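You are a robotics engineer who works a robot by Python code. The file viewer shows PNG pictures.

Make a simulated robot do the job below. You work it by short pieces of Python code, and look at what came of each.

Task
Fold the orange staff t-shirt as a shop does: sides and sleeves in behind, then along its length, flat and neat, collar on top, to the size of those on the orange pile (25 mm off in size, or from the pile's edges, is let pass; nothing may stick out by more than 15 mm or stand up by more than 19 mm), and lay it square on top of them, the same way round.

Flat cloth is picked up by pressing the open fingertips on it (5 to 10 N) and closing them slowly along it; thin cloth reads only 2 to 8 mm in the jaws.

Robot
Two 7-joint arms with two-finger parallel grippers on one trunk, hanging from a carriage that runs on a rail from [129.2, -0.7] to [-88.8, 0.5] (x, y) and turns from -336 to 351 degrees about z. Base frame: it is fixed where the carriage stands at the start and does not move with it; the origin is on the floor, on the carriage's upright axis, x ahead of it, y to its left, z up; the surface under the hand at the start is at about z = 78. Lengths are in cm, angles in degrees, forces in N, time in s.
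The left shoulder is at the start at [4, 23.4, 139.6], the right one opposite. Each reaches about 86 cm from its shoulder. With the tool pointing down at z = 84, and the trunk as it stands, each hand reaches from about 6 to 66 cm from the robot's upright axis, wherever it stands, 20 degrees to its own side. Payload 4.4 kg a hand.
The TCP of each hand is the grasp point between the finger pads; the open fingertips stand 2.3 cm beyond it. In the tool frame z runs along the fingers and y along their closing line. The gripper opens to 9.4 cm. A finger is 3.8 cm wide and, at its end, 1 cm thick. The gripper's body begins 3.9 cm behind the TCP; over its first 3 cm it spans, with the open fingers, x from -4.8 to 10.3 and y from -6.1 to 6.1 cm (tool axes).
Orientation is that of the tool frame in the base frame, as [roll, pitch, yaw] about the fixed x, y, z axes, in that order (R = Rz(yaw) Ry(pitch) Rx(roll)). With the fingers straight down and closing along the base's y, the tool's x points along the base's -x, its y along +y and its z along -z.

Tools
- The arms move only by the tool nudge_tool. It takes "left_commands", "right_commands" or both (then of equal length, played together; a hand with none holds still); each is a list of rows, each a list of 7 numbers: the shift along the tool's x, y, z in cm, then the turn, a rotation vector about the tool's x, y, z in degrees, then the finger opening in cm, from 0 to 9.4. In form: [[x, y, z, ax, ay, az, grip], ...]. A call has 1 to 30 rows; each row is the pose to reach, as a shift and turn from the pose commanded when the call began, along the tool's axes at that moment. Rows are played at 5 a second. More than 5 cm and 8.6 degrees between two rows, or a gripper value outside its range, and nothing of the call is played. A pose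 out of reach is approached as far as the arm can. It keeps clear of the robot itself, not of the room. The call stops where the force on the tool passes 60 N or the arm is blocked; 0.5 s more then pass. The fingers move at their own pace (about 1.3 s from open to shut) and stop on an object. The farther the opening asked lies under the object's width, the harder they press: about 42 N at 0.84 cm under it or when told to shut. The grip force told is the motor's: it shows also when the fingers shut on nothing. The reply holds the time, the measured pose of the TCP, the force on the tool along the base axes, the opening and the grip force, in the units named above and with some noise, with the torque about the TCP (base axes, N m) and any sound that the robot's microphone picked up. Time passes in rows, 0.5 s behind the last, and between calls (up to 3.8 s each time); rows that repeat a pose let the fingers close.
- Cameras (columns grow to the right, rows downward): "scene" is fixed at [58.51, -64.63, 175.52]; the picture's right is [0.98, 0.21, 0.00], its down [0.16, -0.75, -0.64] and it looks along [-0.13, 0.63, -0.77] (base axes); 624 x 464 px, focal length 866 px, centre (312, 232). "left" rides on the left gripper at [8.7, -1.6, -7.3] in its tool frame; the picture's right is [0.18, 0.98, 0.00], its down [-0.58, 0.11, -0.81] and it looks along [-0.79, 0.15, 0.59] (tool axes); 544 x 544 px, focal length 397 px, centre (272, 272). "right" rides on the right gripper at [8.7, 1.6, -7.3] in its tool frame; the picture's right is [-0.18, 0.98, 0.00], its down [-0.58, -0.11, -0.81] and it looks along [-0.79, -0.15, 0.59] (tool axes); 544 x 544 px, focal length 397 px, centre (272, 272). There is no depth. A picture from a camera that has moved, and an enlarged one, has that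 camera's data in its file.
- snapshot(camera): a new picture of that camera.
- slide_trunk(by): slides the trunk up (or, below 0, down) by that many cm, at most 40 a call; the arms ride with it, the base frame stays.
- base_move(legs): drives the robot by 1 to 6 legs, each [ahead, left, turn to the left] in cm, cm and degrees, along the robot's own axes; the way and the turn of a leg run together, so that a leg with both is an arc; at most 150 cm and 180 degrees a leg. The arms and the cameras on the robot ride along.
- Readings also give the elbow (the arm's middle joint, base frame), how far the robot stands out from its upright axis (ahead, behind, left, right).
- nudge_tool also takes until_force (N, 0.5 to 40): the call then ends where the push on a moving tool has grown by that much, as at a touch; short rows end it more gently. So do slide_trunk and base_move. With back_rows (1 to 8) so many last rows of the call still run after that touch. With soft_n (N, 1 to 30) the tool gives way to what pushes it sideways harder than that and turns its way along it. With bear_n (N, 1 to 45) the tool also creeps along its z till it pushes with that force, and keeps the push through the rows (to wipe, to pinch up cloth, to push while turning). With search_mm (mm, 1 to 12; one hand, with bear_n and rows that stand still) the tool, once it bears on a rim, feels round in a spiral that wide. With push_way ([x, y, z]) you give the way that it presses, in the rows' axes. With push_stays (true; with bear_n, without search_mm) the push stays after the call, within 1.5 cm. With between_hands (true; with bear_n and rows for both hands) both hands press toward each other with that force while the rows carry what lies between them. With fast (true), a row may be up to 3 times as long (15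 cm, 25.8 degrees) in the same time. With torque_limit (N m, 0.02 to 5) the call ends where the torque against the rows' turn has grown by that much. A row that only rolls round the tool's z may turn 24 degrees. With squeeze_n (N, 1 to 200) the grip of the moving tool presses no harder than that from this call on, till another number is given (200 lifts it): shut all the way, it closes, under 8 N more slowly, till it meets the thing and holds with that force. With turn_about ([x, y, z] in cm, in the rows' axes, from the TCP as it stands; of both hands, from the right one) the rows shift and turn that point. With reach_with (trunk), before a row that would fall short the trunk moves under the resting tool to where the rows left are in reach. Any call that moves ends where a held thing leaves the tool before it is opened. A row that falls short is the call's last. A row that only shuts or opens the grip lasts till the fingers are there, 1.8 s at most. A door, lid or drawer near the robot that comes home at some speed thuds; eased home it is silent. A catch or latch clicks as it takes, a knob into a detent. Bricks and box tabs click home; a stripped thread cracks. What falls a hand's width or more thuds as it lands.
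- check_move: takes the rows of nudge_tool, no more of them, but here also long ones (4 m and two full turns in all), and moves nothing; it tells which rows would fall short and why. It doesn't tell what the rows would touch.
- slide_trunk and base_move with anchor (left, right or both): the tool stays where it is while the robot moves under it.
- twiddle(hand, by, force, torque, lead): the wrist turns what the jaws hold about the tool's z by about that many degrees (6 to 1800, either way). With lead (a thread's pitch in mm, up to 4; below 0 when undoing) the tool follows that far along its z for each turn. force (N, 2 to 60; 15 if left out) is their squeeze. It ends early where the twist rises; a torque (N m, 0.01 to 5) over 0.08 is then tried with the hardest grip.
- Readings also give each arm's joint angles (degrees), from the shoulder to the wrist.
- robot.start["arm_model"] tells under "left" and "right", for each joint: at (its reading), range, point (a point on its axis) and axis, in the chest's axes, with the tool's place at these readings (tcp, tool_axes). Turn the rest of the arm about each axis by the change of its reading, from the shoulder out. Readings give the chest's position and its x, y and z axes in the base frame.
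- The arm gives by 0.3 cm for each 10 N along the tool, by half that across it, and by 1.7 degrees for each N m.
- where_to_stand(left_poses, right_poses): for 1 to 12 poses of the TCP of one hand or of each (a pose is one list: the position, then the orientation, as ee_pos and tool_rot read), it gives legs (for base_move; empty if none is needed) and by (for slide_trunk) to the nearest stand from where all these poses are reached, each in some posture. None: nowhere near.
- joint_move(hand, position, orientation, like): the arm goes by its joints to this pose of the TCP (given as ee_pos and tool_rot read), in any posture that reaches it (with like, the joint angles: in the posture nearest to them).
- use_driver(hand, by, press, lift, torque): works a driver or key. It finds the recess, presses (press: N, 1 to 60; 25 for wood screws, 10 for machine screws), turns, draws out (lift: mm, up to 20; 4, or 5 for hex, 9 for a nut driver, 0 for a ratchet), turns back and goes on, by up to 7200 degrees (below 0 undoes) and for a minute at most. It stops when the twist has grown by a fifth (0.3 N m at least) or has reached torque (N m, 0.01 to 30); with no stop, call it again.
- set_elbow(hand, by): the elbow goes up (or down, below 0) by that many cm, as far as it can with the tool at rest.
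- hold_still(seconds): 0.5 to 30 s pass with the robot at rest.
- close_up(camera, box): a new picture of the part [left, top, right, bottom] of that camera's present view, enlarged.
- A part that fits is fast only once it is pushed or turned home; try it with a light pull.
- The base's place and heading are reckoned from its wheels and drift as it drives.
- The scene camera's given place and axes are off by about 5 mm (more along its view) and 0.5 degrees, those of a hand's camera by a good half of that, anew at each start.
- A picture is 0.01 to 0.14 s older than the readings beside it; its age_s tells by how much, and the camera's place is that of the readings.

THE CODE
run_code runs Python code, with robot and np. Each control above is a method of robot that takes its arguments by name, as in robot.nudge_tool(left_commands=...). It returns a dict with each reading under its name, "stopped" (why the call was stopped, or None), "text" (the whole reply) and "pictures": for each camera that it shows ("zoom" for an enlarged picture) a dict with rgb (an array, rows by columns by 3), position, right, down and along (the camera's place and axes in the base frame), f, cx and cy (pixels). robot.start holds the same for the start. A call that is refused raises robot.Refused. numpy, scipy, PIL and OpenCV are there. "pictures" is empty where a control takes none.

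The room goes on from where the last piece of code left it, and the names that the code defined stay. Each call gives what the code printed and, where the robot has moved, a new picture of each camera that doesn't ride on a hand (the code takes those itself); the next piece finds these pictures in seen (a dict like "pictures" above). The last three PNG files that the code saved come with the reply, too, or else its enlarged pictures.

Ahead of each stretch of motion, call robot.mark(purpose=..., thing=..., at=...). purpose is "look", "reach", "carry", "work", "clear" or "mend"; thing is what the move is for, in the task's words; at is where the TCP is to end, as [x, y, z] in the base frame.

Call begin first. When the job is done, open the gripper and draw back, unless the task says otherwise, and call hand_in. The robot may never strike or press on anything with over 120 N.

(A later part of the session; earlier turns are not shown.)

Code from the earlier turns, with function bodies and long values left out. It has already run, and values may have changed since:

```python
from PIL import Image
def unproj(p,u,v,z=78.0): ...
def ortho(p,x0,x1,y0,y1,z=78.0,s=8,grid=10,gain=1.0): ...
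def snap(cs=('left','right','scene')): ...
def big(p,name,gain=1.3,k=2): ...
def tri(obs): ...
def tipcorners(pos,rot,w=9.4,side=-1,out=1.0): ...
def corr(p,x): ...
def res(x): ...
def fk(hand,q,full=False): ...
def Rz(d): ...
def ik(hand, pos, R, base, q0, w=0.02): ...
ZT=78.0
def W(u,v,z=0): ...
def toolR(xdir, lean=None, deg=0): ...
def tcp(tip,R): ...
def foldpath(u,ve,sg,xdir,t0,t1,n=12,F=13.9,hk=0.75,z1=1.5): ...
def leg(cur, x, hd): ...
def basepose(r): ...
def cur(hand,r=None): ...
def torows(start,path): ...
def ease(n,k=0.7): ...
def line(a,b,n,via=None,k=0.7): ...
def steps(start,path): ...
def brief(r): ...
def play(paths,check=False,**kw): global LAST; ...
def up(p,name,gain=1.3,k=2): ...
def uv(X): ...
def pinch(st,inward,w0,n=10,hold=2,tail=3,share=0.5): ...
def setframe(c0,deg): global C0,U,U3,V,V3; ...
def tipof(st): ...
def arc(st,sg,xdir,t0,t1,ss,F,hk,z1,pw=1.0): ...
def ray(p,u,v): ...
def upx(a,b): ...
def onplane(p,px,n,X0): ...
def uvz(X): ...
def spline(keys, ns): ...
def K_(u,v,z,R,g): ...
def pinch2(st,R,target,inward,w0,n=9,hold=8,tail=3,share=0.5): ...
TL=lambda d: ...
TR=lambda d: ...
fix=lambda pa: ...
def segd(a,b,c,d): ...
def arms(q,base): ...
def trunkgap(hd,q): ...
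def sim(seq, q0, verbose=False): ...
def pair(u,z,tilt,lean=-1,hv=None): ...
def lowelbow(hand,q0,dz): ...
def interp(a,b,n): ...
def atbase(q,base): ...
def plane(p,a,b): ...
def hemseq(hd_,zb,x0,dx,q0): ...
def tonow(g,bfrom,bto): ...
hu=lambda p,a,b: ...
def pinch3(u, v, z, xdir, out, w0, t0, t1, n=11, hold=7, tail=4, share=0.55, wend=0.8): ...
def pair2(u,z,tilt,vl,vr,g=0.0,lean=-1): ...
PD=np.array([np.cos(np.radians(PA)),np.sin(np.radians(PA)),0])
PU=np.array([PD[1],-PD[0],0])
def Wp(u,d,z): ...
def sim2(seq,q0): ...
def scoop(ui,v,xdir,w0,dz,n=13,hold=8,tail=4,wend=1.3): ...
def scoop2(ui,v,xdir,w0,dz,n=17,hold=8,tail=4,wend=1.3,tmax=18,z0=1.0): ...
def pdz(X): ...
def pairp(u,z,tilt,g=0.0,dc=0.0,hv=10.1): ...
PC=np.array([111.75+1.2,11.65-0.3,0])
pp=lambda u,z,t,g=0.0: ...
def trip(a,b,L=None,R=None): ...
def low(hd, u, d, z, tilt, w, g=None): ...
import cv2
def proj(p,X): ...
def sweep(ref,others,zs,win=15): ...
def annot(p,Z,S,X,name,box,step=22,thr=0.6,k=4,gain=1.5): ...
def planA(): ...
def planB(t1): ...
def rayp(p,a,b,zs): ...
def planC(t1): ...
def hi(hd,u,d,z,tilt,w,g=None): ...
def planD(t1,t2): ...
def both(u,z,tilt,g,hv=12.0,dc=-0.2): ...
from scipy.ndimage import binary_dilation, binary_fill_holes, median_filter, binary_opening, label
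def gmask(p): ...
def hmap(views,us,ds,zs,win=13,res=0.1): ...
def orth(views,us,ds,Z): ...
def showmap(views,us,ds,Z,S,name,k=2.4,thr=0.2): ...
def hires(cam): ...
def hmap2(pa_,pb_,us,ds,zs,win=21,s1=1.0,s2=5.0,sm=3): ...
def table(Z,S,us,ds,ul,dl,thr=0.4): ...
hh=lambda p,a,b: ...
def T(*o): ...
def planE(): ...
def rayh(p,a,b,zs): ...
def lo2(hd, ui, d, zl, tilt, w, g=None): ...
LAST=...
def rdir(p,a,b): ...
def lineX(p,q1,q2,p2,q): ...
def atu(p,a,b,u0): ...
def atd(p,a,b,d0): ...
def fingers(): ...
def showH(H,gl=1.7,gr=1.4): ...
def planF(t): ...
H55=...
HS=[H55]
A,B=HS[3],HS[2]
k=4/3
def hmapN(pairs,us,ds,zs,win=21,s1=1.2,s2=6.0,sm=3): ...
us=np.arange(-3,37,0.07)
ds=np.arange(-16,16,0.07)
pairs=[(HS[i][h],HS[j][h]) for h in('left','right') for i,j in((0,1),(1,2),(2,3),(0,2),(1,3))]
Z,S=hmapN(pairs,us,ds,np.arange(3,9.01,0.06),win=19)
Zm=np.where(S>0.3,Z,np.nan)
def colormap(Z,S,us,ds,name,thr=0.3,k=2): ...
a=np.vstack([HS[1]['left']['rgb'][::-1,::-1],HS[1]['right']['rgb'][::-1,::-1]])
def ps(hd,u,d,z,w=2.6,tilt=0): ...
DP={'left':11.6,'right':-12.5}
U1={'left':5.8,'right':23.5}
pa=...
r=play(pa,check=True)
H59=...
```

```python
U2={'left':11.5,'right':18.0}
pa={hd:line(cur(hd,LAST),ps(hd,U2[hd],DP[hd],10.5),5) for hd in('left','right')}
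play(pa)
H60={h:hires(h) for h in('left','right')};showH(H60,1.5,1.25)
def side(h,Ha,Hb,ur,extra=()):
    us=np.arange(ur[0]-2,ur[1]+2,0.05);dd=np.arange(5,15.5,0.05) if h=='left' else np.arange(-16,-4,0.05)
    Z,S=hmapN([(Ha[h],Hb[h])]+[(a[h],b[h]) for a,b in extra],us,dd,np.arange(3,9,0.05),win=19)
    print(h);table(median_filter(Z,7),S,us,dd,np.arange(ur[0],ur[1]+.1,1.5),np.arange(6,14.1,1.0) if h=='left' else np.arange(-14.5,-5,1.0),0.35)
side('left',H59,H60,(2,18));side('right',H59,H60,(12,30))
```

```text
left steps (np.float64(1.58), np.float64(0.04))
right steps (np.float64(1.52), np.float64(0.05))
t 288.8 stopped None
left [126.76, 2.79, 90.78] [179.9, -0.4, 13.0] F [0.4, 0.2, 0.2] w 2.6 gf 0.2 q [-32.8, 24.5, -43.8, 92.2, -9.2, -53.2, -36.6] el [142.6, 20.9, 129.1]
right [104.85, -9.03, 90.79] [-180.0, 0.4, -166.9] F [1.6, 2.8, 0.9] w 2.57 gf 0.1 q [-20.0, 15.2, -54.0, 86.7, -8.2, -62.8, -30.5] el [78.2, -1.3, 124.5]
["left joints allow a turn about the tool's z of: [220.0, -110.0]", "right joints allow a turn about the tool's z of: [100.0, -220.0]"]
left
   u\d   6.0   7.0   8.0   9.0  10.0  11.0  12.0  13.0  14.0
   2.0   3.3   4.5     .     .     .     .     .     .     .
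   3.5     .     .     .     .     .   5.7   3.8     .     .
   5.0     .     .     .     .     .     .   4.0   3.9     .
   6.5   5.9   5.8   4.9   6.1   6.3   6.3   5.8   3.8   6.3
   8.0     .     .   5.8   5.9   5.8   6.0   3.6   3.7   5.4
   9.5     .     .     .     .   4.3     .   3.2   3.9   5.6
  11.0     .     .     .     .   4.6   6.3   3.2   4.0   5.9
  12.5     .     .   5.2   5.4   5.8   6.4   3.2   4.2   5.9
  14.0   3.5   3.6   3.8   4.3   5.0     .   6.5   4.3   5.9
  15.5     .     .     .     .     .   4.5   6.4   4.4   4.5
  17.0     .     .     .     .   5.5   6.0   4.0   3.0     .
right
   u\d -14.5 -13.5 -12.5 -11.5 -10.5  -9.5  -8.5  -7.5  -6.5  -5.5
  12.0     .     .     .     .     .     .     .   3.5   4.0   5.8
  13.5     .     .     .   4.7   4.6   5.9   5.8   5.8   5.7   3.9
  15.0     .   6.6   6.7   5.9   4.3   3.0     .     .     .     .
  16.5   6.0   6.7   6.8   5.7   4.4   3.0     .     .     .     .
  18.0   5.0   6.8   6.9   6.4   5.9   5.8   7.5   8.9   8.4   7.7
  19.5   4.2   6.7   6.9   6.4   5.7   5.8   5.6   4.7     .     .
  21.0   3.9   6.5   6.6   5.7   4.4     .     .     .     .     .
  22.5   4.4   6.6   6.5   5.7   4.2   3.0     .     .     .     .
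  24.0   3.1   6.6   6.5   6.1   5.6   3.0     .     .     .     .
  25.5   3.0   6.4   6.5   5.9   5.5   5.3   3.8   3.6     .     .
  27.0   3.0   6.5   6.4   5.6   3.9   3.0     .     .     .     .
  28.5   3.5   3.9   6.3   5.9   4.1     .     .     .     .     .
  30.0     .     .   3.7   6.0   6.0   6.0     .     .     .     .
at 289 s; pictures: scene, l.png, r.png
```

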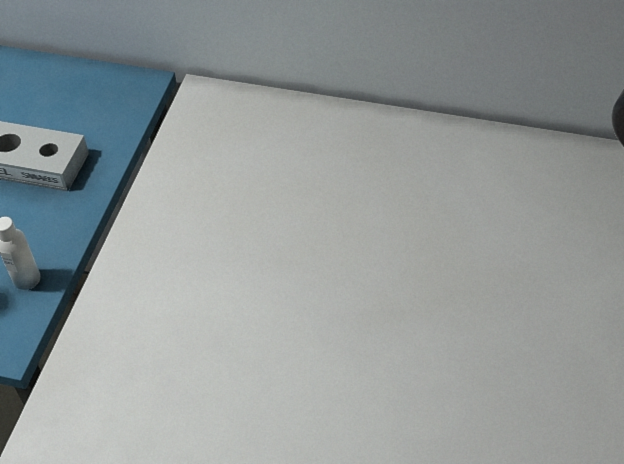

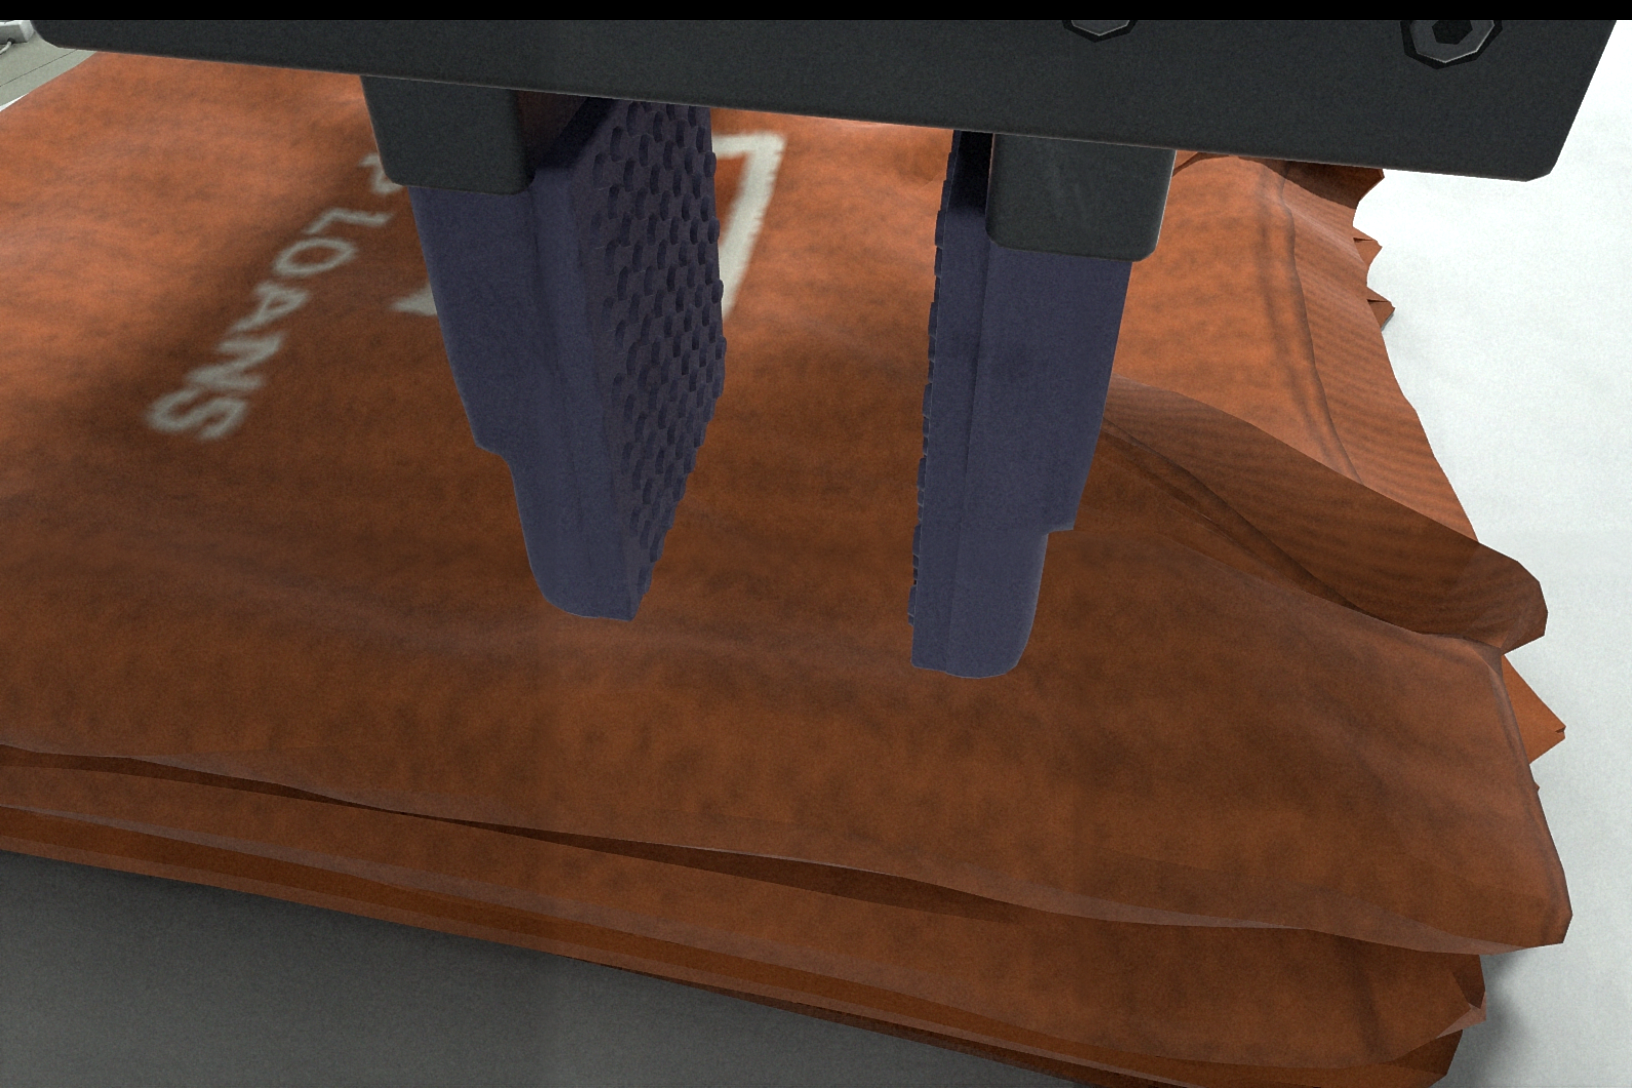

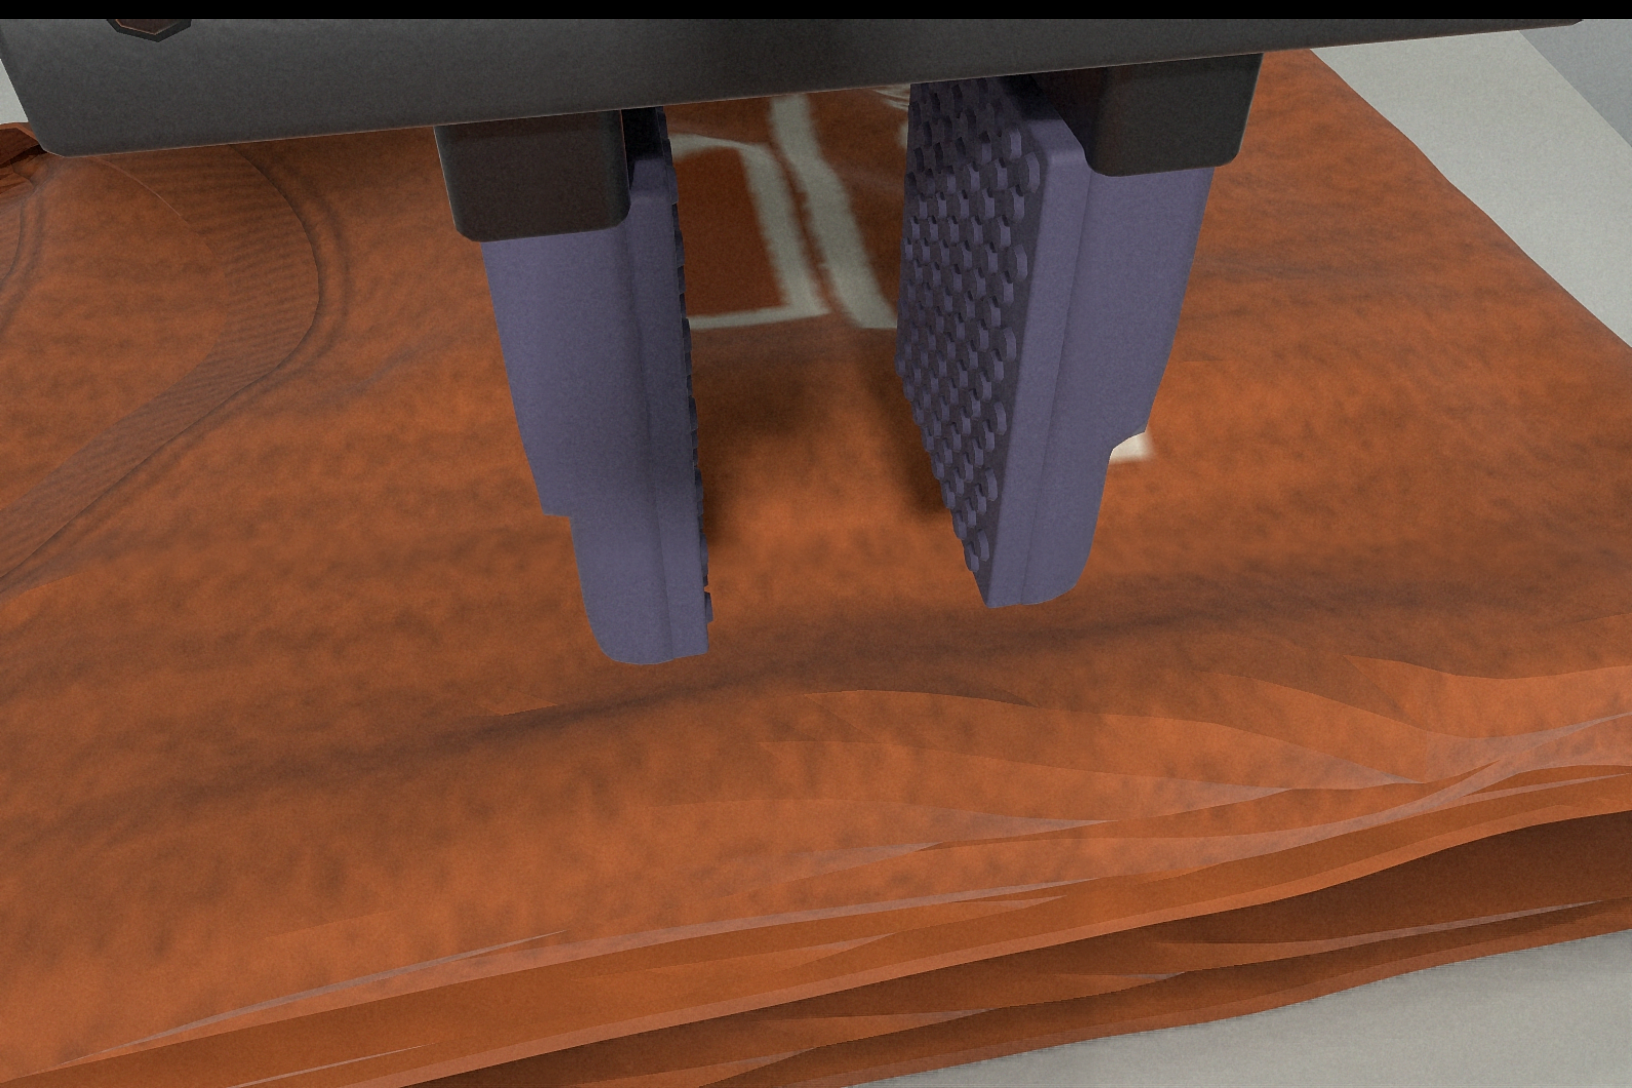

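```python
print('L shoulder corner',T((H59['left'],1085,850),(H60['left'],1563,942)),'seam',T((H59['left'],1120,600),(H60['left'],1502,655)),'collar',T((H59['left'],1184,533),(H60['left'],1539,581)))
spots={'left':[(11.5,11.7),(18.0,11.9),(24.0,11.9)],'right':[(17.3,-12.6),(11.5,-12.6),(19.0,-6.6)]}
zp={'left':[4.3,4.3,4.3],'right':[4.3,4.4,4.9]}
def pat(i,last=False):
    pa={}
    for hd in('left','right'):
        u_,d=spots[hd][i];z=zp[hd][i]
        k=[cur(hd,LAST)];n=[]
        if i>0: k+=[ps(hd,u_,d,8.4)];n+=[5]
        k+=[ps(hd,u_,d,z),ps(hd,u_,d,z),ps(hd,u_,d,8.4)];n+=[6 if i==0 else 4,1,4]
        pa[hd]=(k,n)
    return pa
K={hd:[cur(hd,LAST)] for hd in('left','right')};N=[]
for i in range(3):
    p_=pat(i)
    for hd in K: K[hd]+=p_[hd][0][1:]
    N+=p_['left'][1]
full={hd:spline(K[hd],N) for hd in K};print(len(full['left']))
r=play({hd:full[hd][::2] for hd in full},check=True)
if 'every row' in r['text']:
    robot.mark(purpose='work',thing='side folds of the orange t-shirt, patted flat',at=ps('left',24,11.9,4.3)[0].round(1).tolist())
    play({hd:full[hd][:25] for hd in full})
    if LAST['stopped'] is None:
        rest={hd:full[hd][25:]+line(full[hd][-1],both(27,12.5,-4,6.0,12.5)[hd],6) for hd in full}
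        play(rest)
        H61={h:hires(h) for h in('left','right')};showH(H61,1.5,1.25)
```

```text
L shoulder corner (array([ 2.26, 12.02,  5.08]), [0.01, 0.01]) seam (array([1.67, 7.52, 4.65]), [0.03, 0.03]) collar (array([0.5 , 5.59, 4.31]), [0.02, 0.02])
39
left steps (np.float64(3.54), np.float64(0.18))
right steps (np.float64(5.22), np.float64(0.18))
every row is in reach
left steps (np.float64(1.92), np.float64(0.1))
right steps (np.float64(1.72), np.float64(0.1))
t 294.2 stopped None
left [128.64, -3.56, 88.64] [-179.5, 0.0, 13.1] F [-0.1, -0.1, -0.4] w 2.6 gf 0.1 q [-24.3, 23.1, -43.4, 86.9, -1.1, -54.2, -41.9] el [142.9, 16.2, 126.6]
right [103.17, -2.66, 88.69] [180.0, -0.1, -166.9] F [1.5, 0.3, -0.3] w 2.57 gf 0.0 q [-24.9, 14.2, -55.2, 81.2, -15.3, -56.6, -25.3] el [78.1, 1.9, 125.4]
["left joints allow a turn about the tool's z of: [210.0, -110.0]", "right joints allow a turn about the tool's z of: [100.0, -220.0]"]
left steps (np.float64(1.78), np.float64(0.9))
right steps (np.float64(2.84), np.float64(0.9))
t 298.7 stopped None
left [131.1, -12.28, 92.82] [-176.0, 0.0, 13.1] F [0.9, -0.8, -0.6] w 6.01 gf 0.0 q [-15.2, 25.1, -42.5, 93.3, 10.8, -68.1, -47.5] el [145.4, 11.2, 125.5]
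right [106.69, -18.02, 92.85] [176.4, 0.0, -167.3] F [1.4, 2.1, -1.5] w 5.98 gf 0.0 q [-11.6, 13.7, -49.4, 88.0, 3.0, -72.3, -39.1] el [80.2, -6.3, 123.1]
["left joints allow a turn about the tool's z of: [200.0, -120.0]", "right joints allow a turn about the tool's z of: [100.0, -210.0]"]
at 299 s; pictures: scene, l.png, r.png
```

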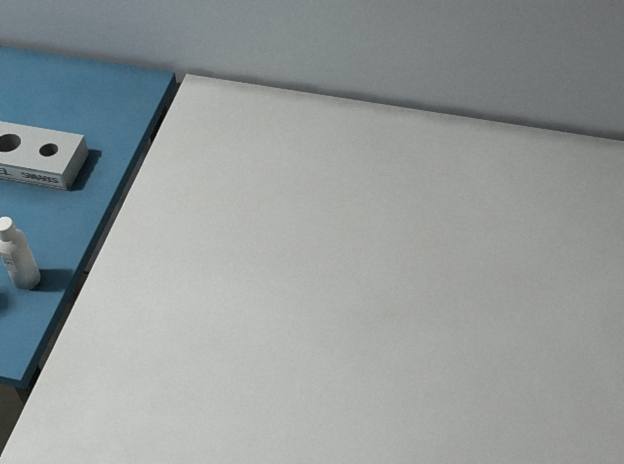

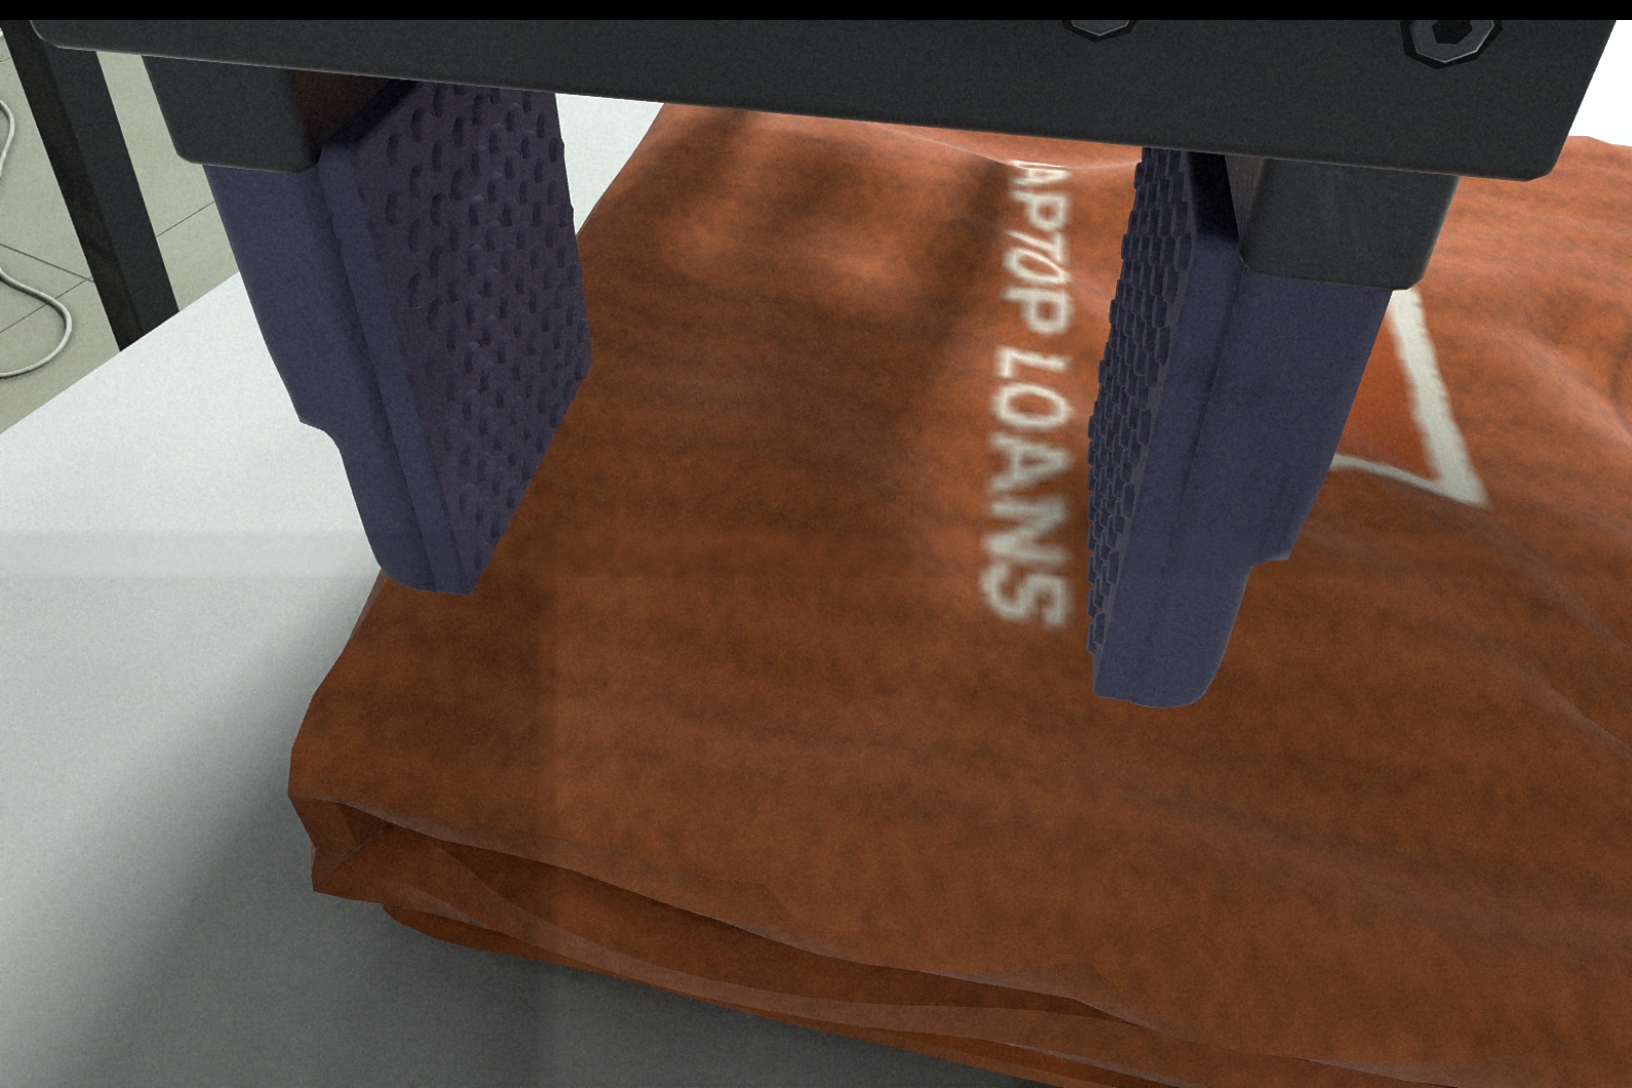

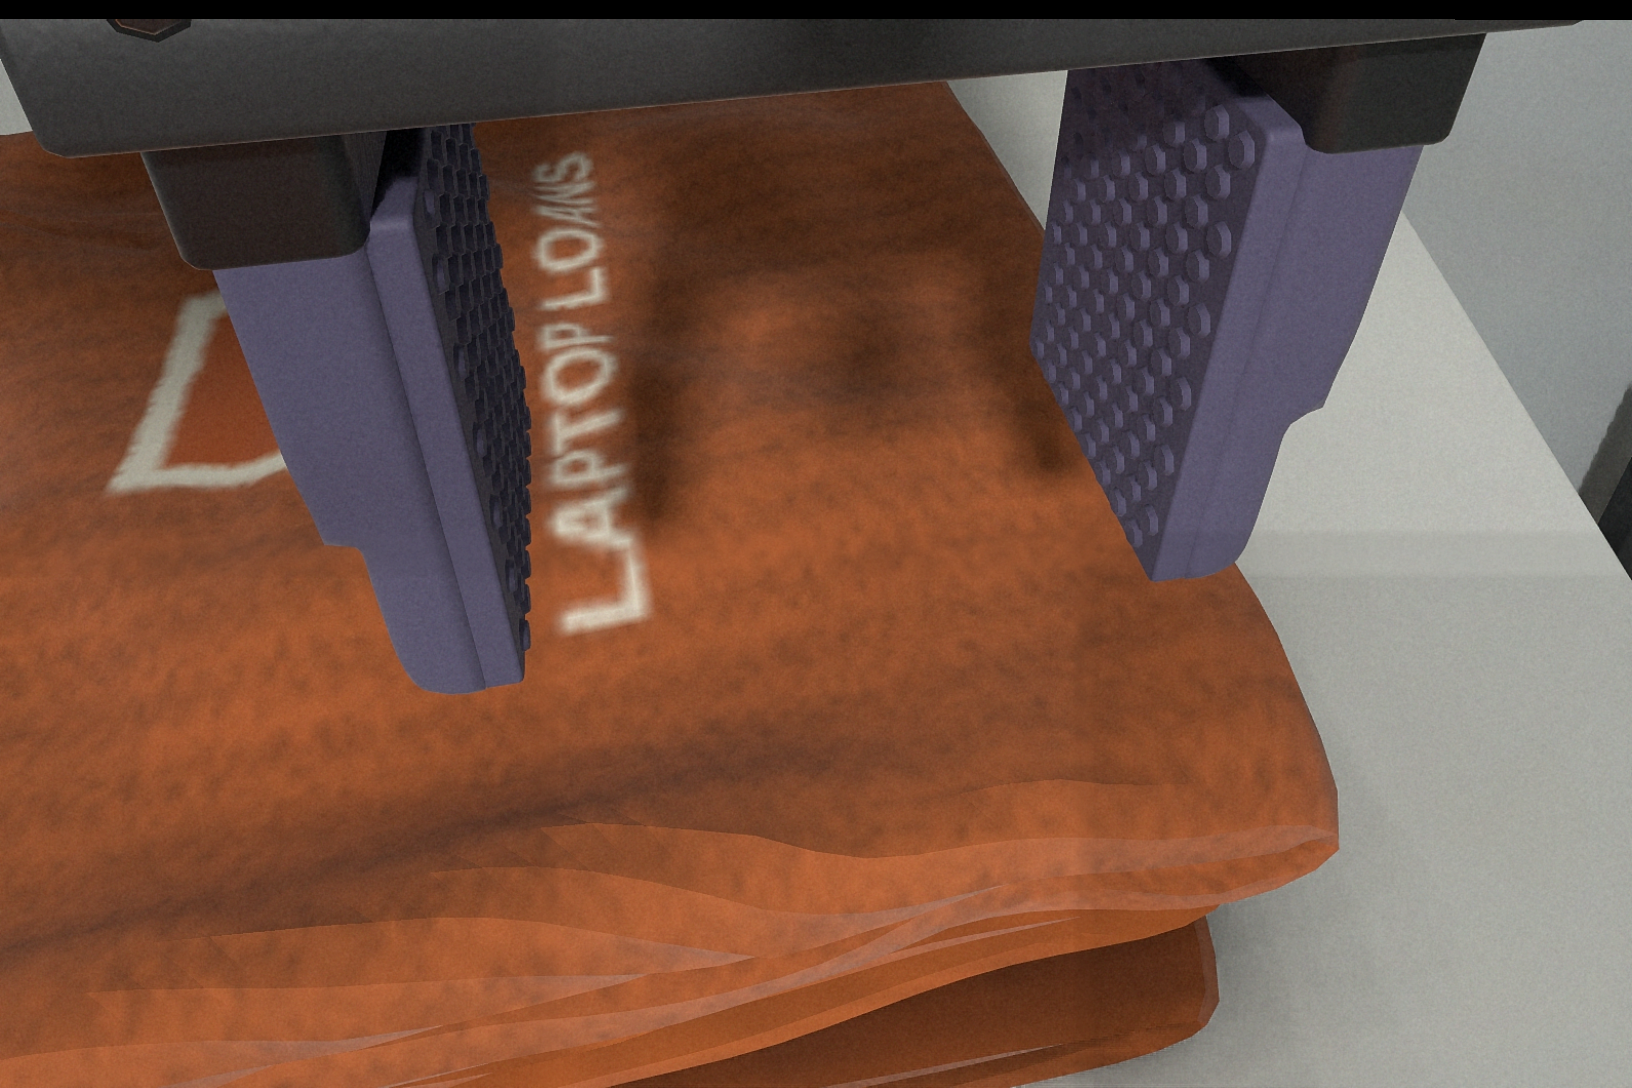

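```python
ks=[both(20,17.5,-2,9.4,13.0),both(11.5,21.0,2,9.4,13.5)]
pall={hd:line(cur(hd,LAST),ks[0][hd],6)+line(ks[0][hd],ks[1][hd],6) for hd in('left','right')}
r=play(pall,check=True)
if 'every row' in r['text']:
    robot.mark(purpose='clear',thing='folded orange t-shirt on the pile',at=ks[1]['left'][0].round(1).tolist())
    HT=[H61]
    for kk in ks:
        play({hd:line(cur(hd,LAST),kk[hd],6) for hd in('left','right')})
        HT.append({h:hires(h) for h in('left','right')})
        if LAST['stopped'] or LAST['left_elbow'][0]>150: break
    showH(HT[-1],1.45,1.25)
    us=np.arange(-3,37,0.07);ds=np.arange(-16,16,0.07)
    pairs=[(HT[i][h],HT[j][h]) for h in('left','right') for i,j in((0,1),(1,2),(0,2))]
    Z,S=hmapN(pairs,us,ds,np.arange(3.5,8.5,0.06),win=21)
    colormap(Z,S,us,ds,'a.png',0.3)
```

```text
left steps (np.float64(2.1), np.float64(0.9))
right steps (np.float64(2.1), np.float64(0.9))
every row is in reach
left steps (np.float64(1.94), np.float64(0.45))
right steps (np.float64(1.96), np.float64(0.37))
t 300.4 stopped None
left [129.94, -5.32, 97.79] [-178.1, 0.0, 13.1] F [1.3, -1.2, 1.1] w 9.39 gf 0.2 q [-27.1, 30.3, -41.9, 108.2, 3.4, -69.7, -41.8] el [146.9, 17.9, 128.8]
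right [104.63, -11.15, 97.85] [177.8, 0.1, -167.0] F [-0.3, 2.6, 1.6] w 9.36 gf 0.0 q [-21.3, 18.7, -52.1, 103.0, -4.1, -76.8, -34.0] el [75.8, -1.3, 125.1]
["left joints allow a turn about the tool's z of: [210.0, -120.0]", "right joints allow a turn about the tool's z of: [100.0, -220.0]"]
left steps (np.float64(2.1), np.float64(0.88))
right steps (np.float64(2.09), np.float64(0.95))
t 302.0 stopped None
left [128.44, 3.2, 101.31] [178.1, 0.2, 13.0] F [-0.4, -0.3, -0.2] w 9.39 gf 0.1 q [-40.7, 34.5, -43.1, 116.2, -10.0, -64.3, -34.0] el [147.8, 24.4, 133.79]
right [102.16, -2.86, 101.34] [-178.0, 0.0, -167.0] F [1.7, 1.9, -1.4] w 9.36 gf 0.0 q [-32.5, 22.7, -56.5, 110.9, -18.0, -74.4, -26.5] el [72.0, 4.3, 128.7]
["left joints allow a turn about the tool's z of: [220.0, -130.0]", "right joints allow a turn about the tool's z of: [120.0, -220.0]"]
percentiles 10/50/90/97 [5.18 5.66 6.02 6.2 ]
at 302 s; pictures: scene, l.png, r.png, a.png
```

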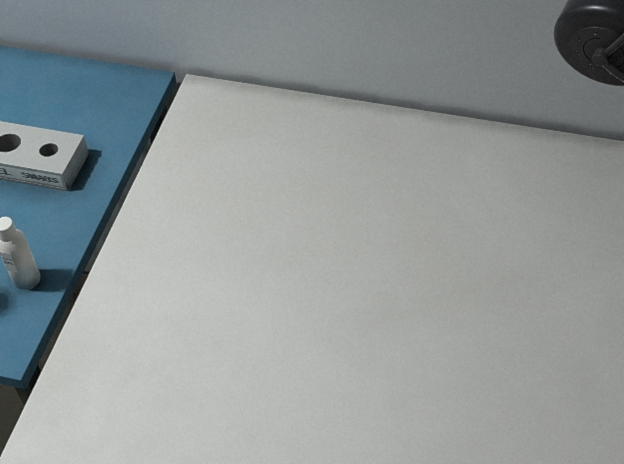

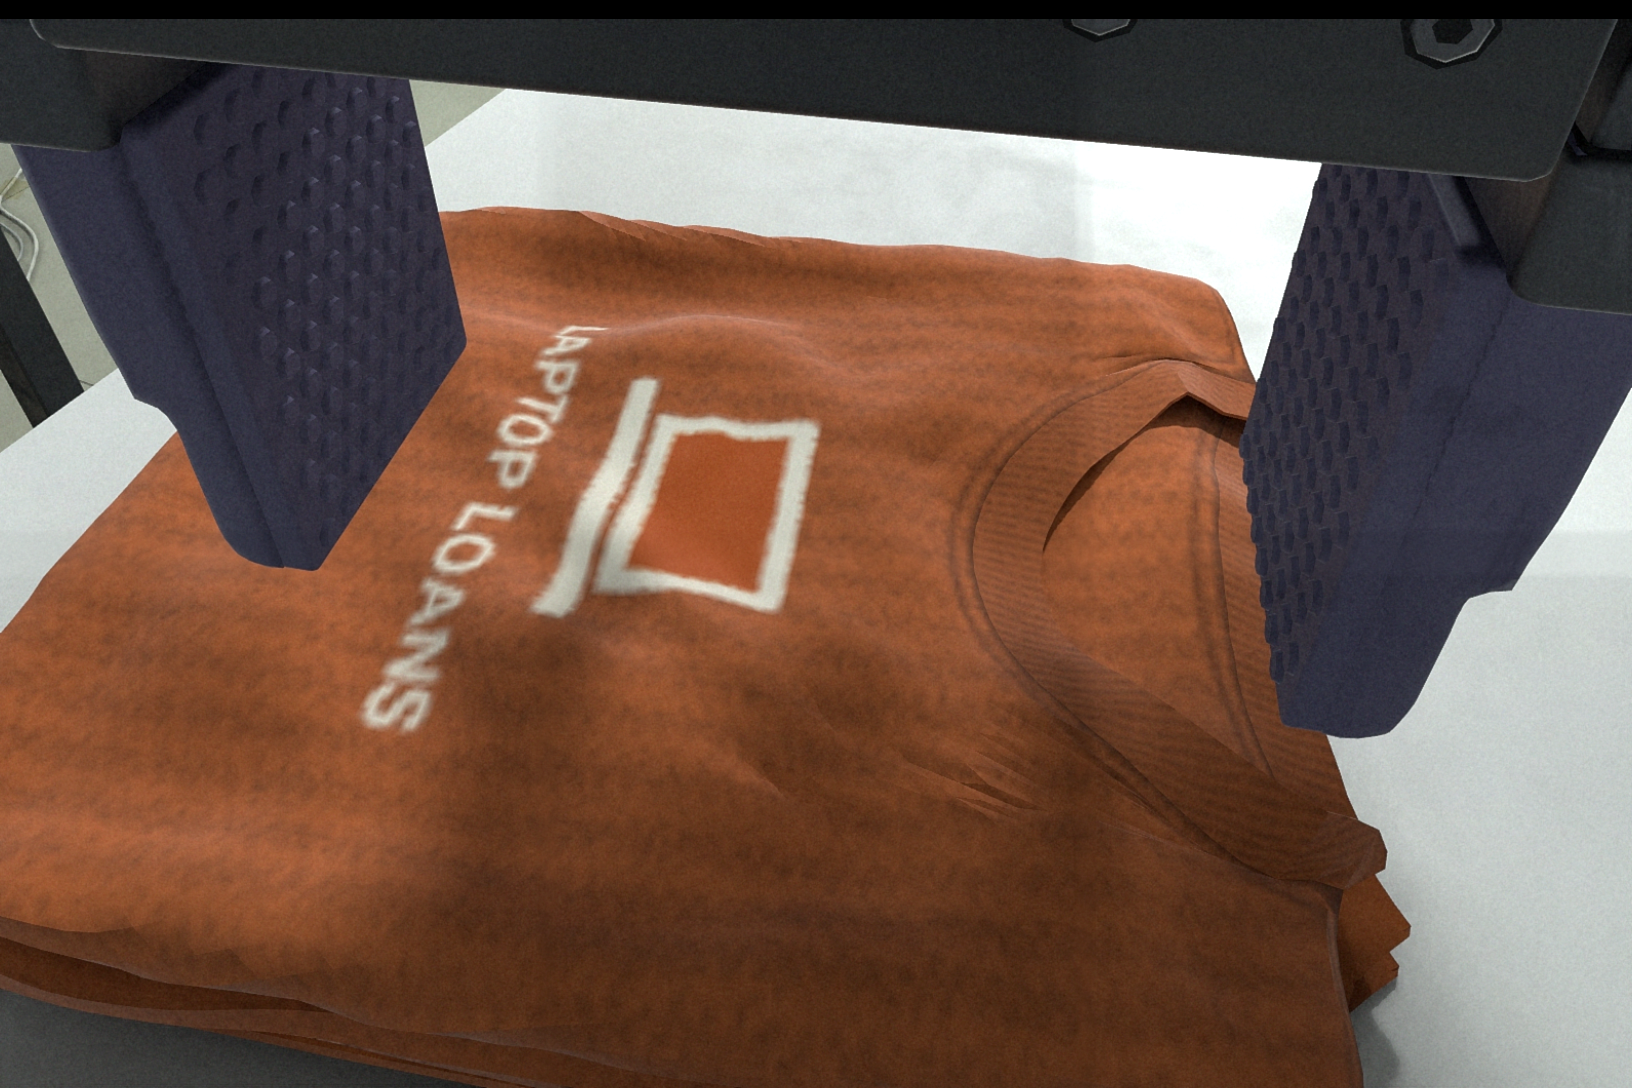

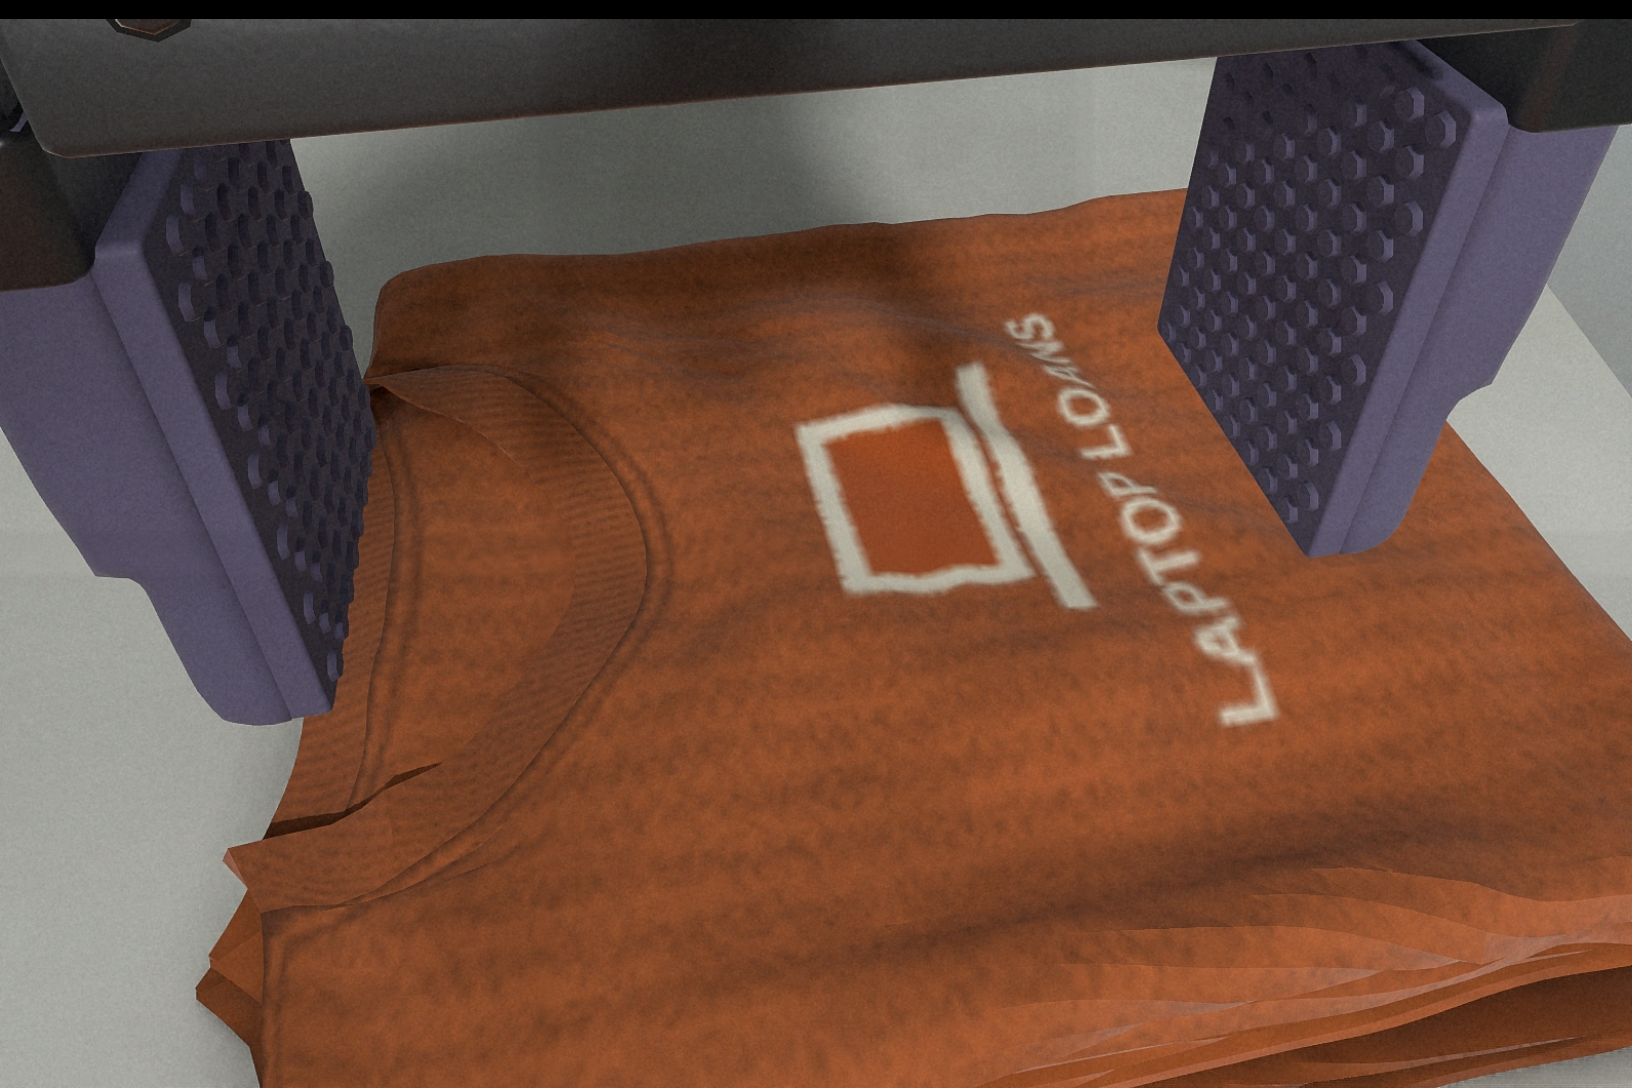

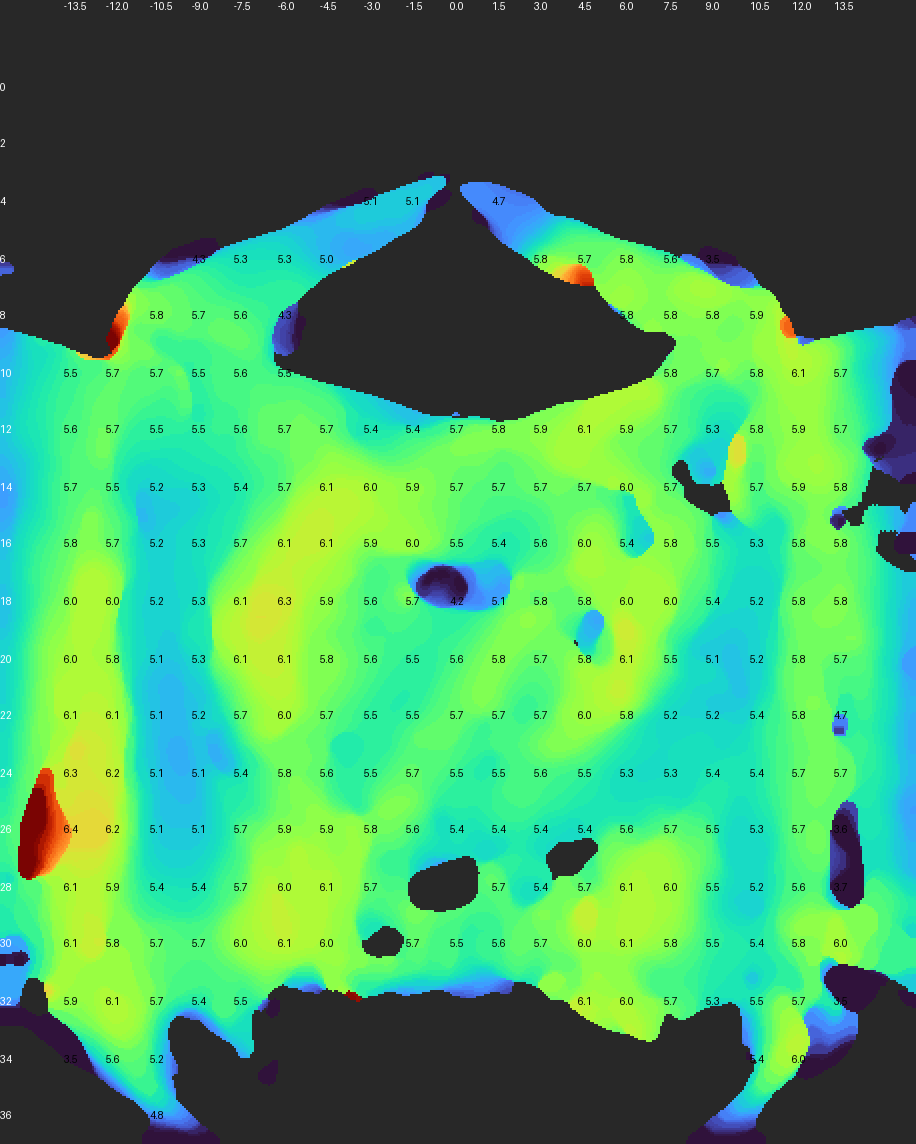

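```python
a=np.vstack([HT[1]['left']['rgb'][::-1,::-1],HT[1]['right']['rgb'][::-1,::-1]]);Image.fromarray(np.clip(a*1.4,0,255).astype('u1')).resize((1224,1632),Image.LANCZOS).save('l.png')
# far silhouettes (last station) crossed with near-side rays
Lf,Rf=HT[2]['left'],HT[2]['right']
print('right edge from the left camera',[rayh(Lf,a,b,[5.6])[0] for a,b in((500,206),(590,211),(750,233),(950,245),(1120,264),(1205,280))])
print('left edge from the right camera',[rayh(Rf,a,b,[5.5])[0] for a,b in((410,270),(600,254),(870,223),(1030,212),(1180,188))])
print('right edge near',[rayh(H61['right'],a,b,[4.2])[0] for a,b in((1338,848),(1215,903),(930,935),(780,993),(550,1040),(300,1080))])
print('pile right edge',[rayh(H61['right'],a,b,[0.8])[0] for a,b in((1218,1000),(1150,1050),(1020,1085))])
print('left edge near',[rayh(H61['left'],a,b,[3.6])[0] for a,b in((314,890),(480,930),(700,992),(950,1030),(1180,1058))])
print('pile left edge',[rayh(H61['left'],a,b,[2.0])[0] for a,b in((383,908),(450,943),(700,1003),(1030,1085))])
print('fold end',[rayh(H61['left'],a,b,[5.0])[0] for a,b in((290,790),(315,690),(380,580),(580,235),(660,105))],[rayh(H61['right'],a,b,[4.8])[0] for a,b in((1338,800),(1240,570),(1040,230),(950,85))])
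print('collar tips',T((Rf,223,858),(HS[3]['right'],570,706)),T((Lf,1387,850),(H60['left'],1547,610)))
```

```text
right edge from the left camera [[29.85, -14.59, 5.6], [26.17, -14.72, 5.6], [19.6, -14.07, 5.6], [12.1, -14.3, 5.6], [6.0, -13.93, 5.6], [3.12, -13.36, 5.6]]
left edge from the right camera [[2.58, 13.48, 5.5], [9.2, 13.55, 5.5], [19.39, 14.2, 5.5], [25.76, 14.1, 5.5], [32.45, 14.99, 5.5]]
right edge near [[34.28, -13.87, 4.2], [32.16, -14.22, 4.2], [28.02, -13.74, 4.2], [25.77, -14.03, 4.2], [22.56, -13.93, 4.2], [19.18, -13.69, 4.2]]
pile right edge [[32.68, -14.28, 0.8], [31.32, -14.72, 0.8], [29.17, -14.75, 0.8]]
left edge near [[33.76, 13.75, 3.6], [31.13, 13.76, 3.6], [27.76, 13.89, 3.6], [24.17, 13.62, 3.6], [20.93, 13.29, 3.6]]
pile left edge [[33.22, 13.14, 2.0], [31.95, 13.41, 2.0], [27.87, 13.42, 2.0], [22.76, 13.47, 2.0]]
fold end [[34.24, 13.06, 5.0], [34.74, 11.46, 5.0], [34.76, 9.23, 5.0], [34.96, -1.5, 5.0], [34.96, -8.3, 5.0]] [[34.38, -13.47, 4.8], [34.97, -9.21, 4.8], [35.12, 1.69, 4.8], [35.1, 9.64, 4.8]]
collar tips (array([ 0.27, -7.12,  4.83]), [0.01, 0.01]) (array([0.47, 6.07, 4.21]), [0.01, 0.01])
at 302 s; pictures: l.png
```

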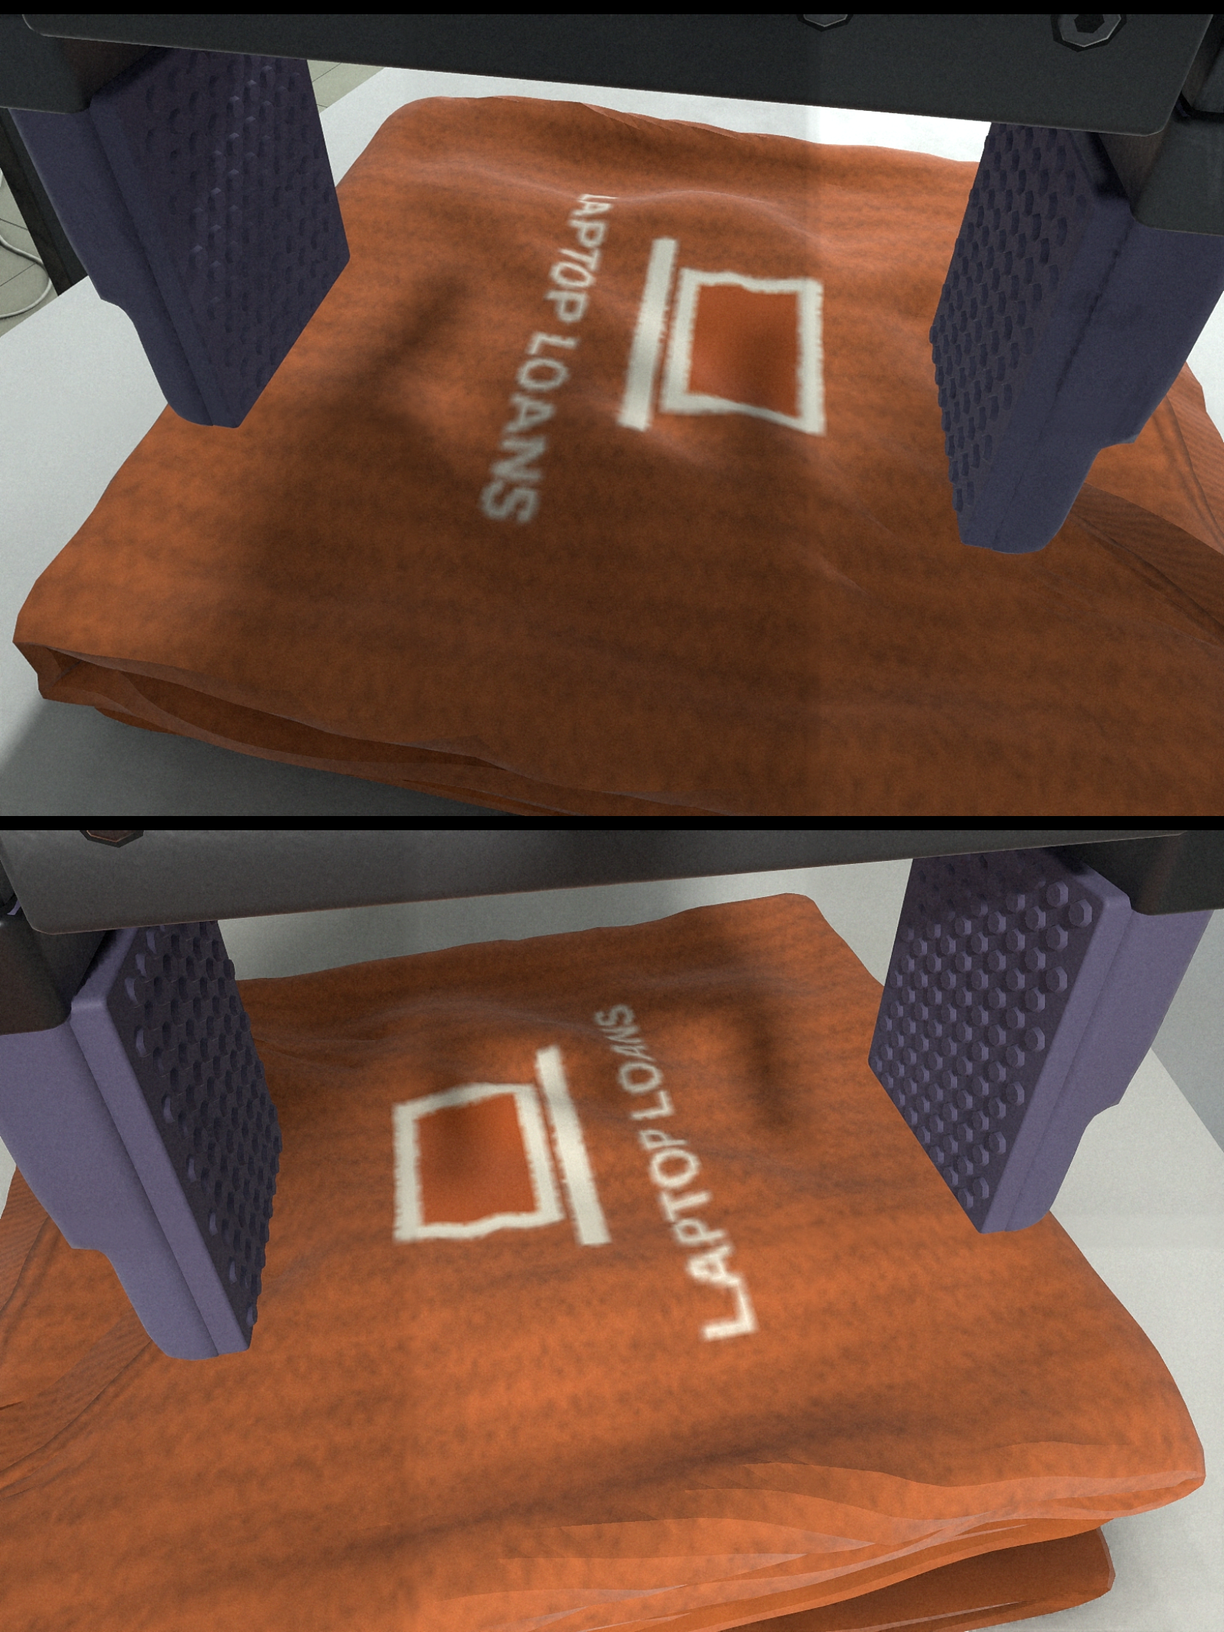

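Request:
hand_in()

```text
Handed in.
```

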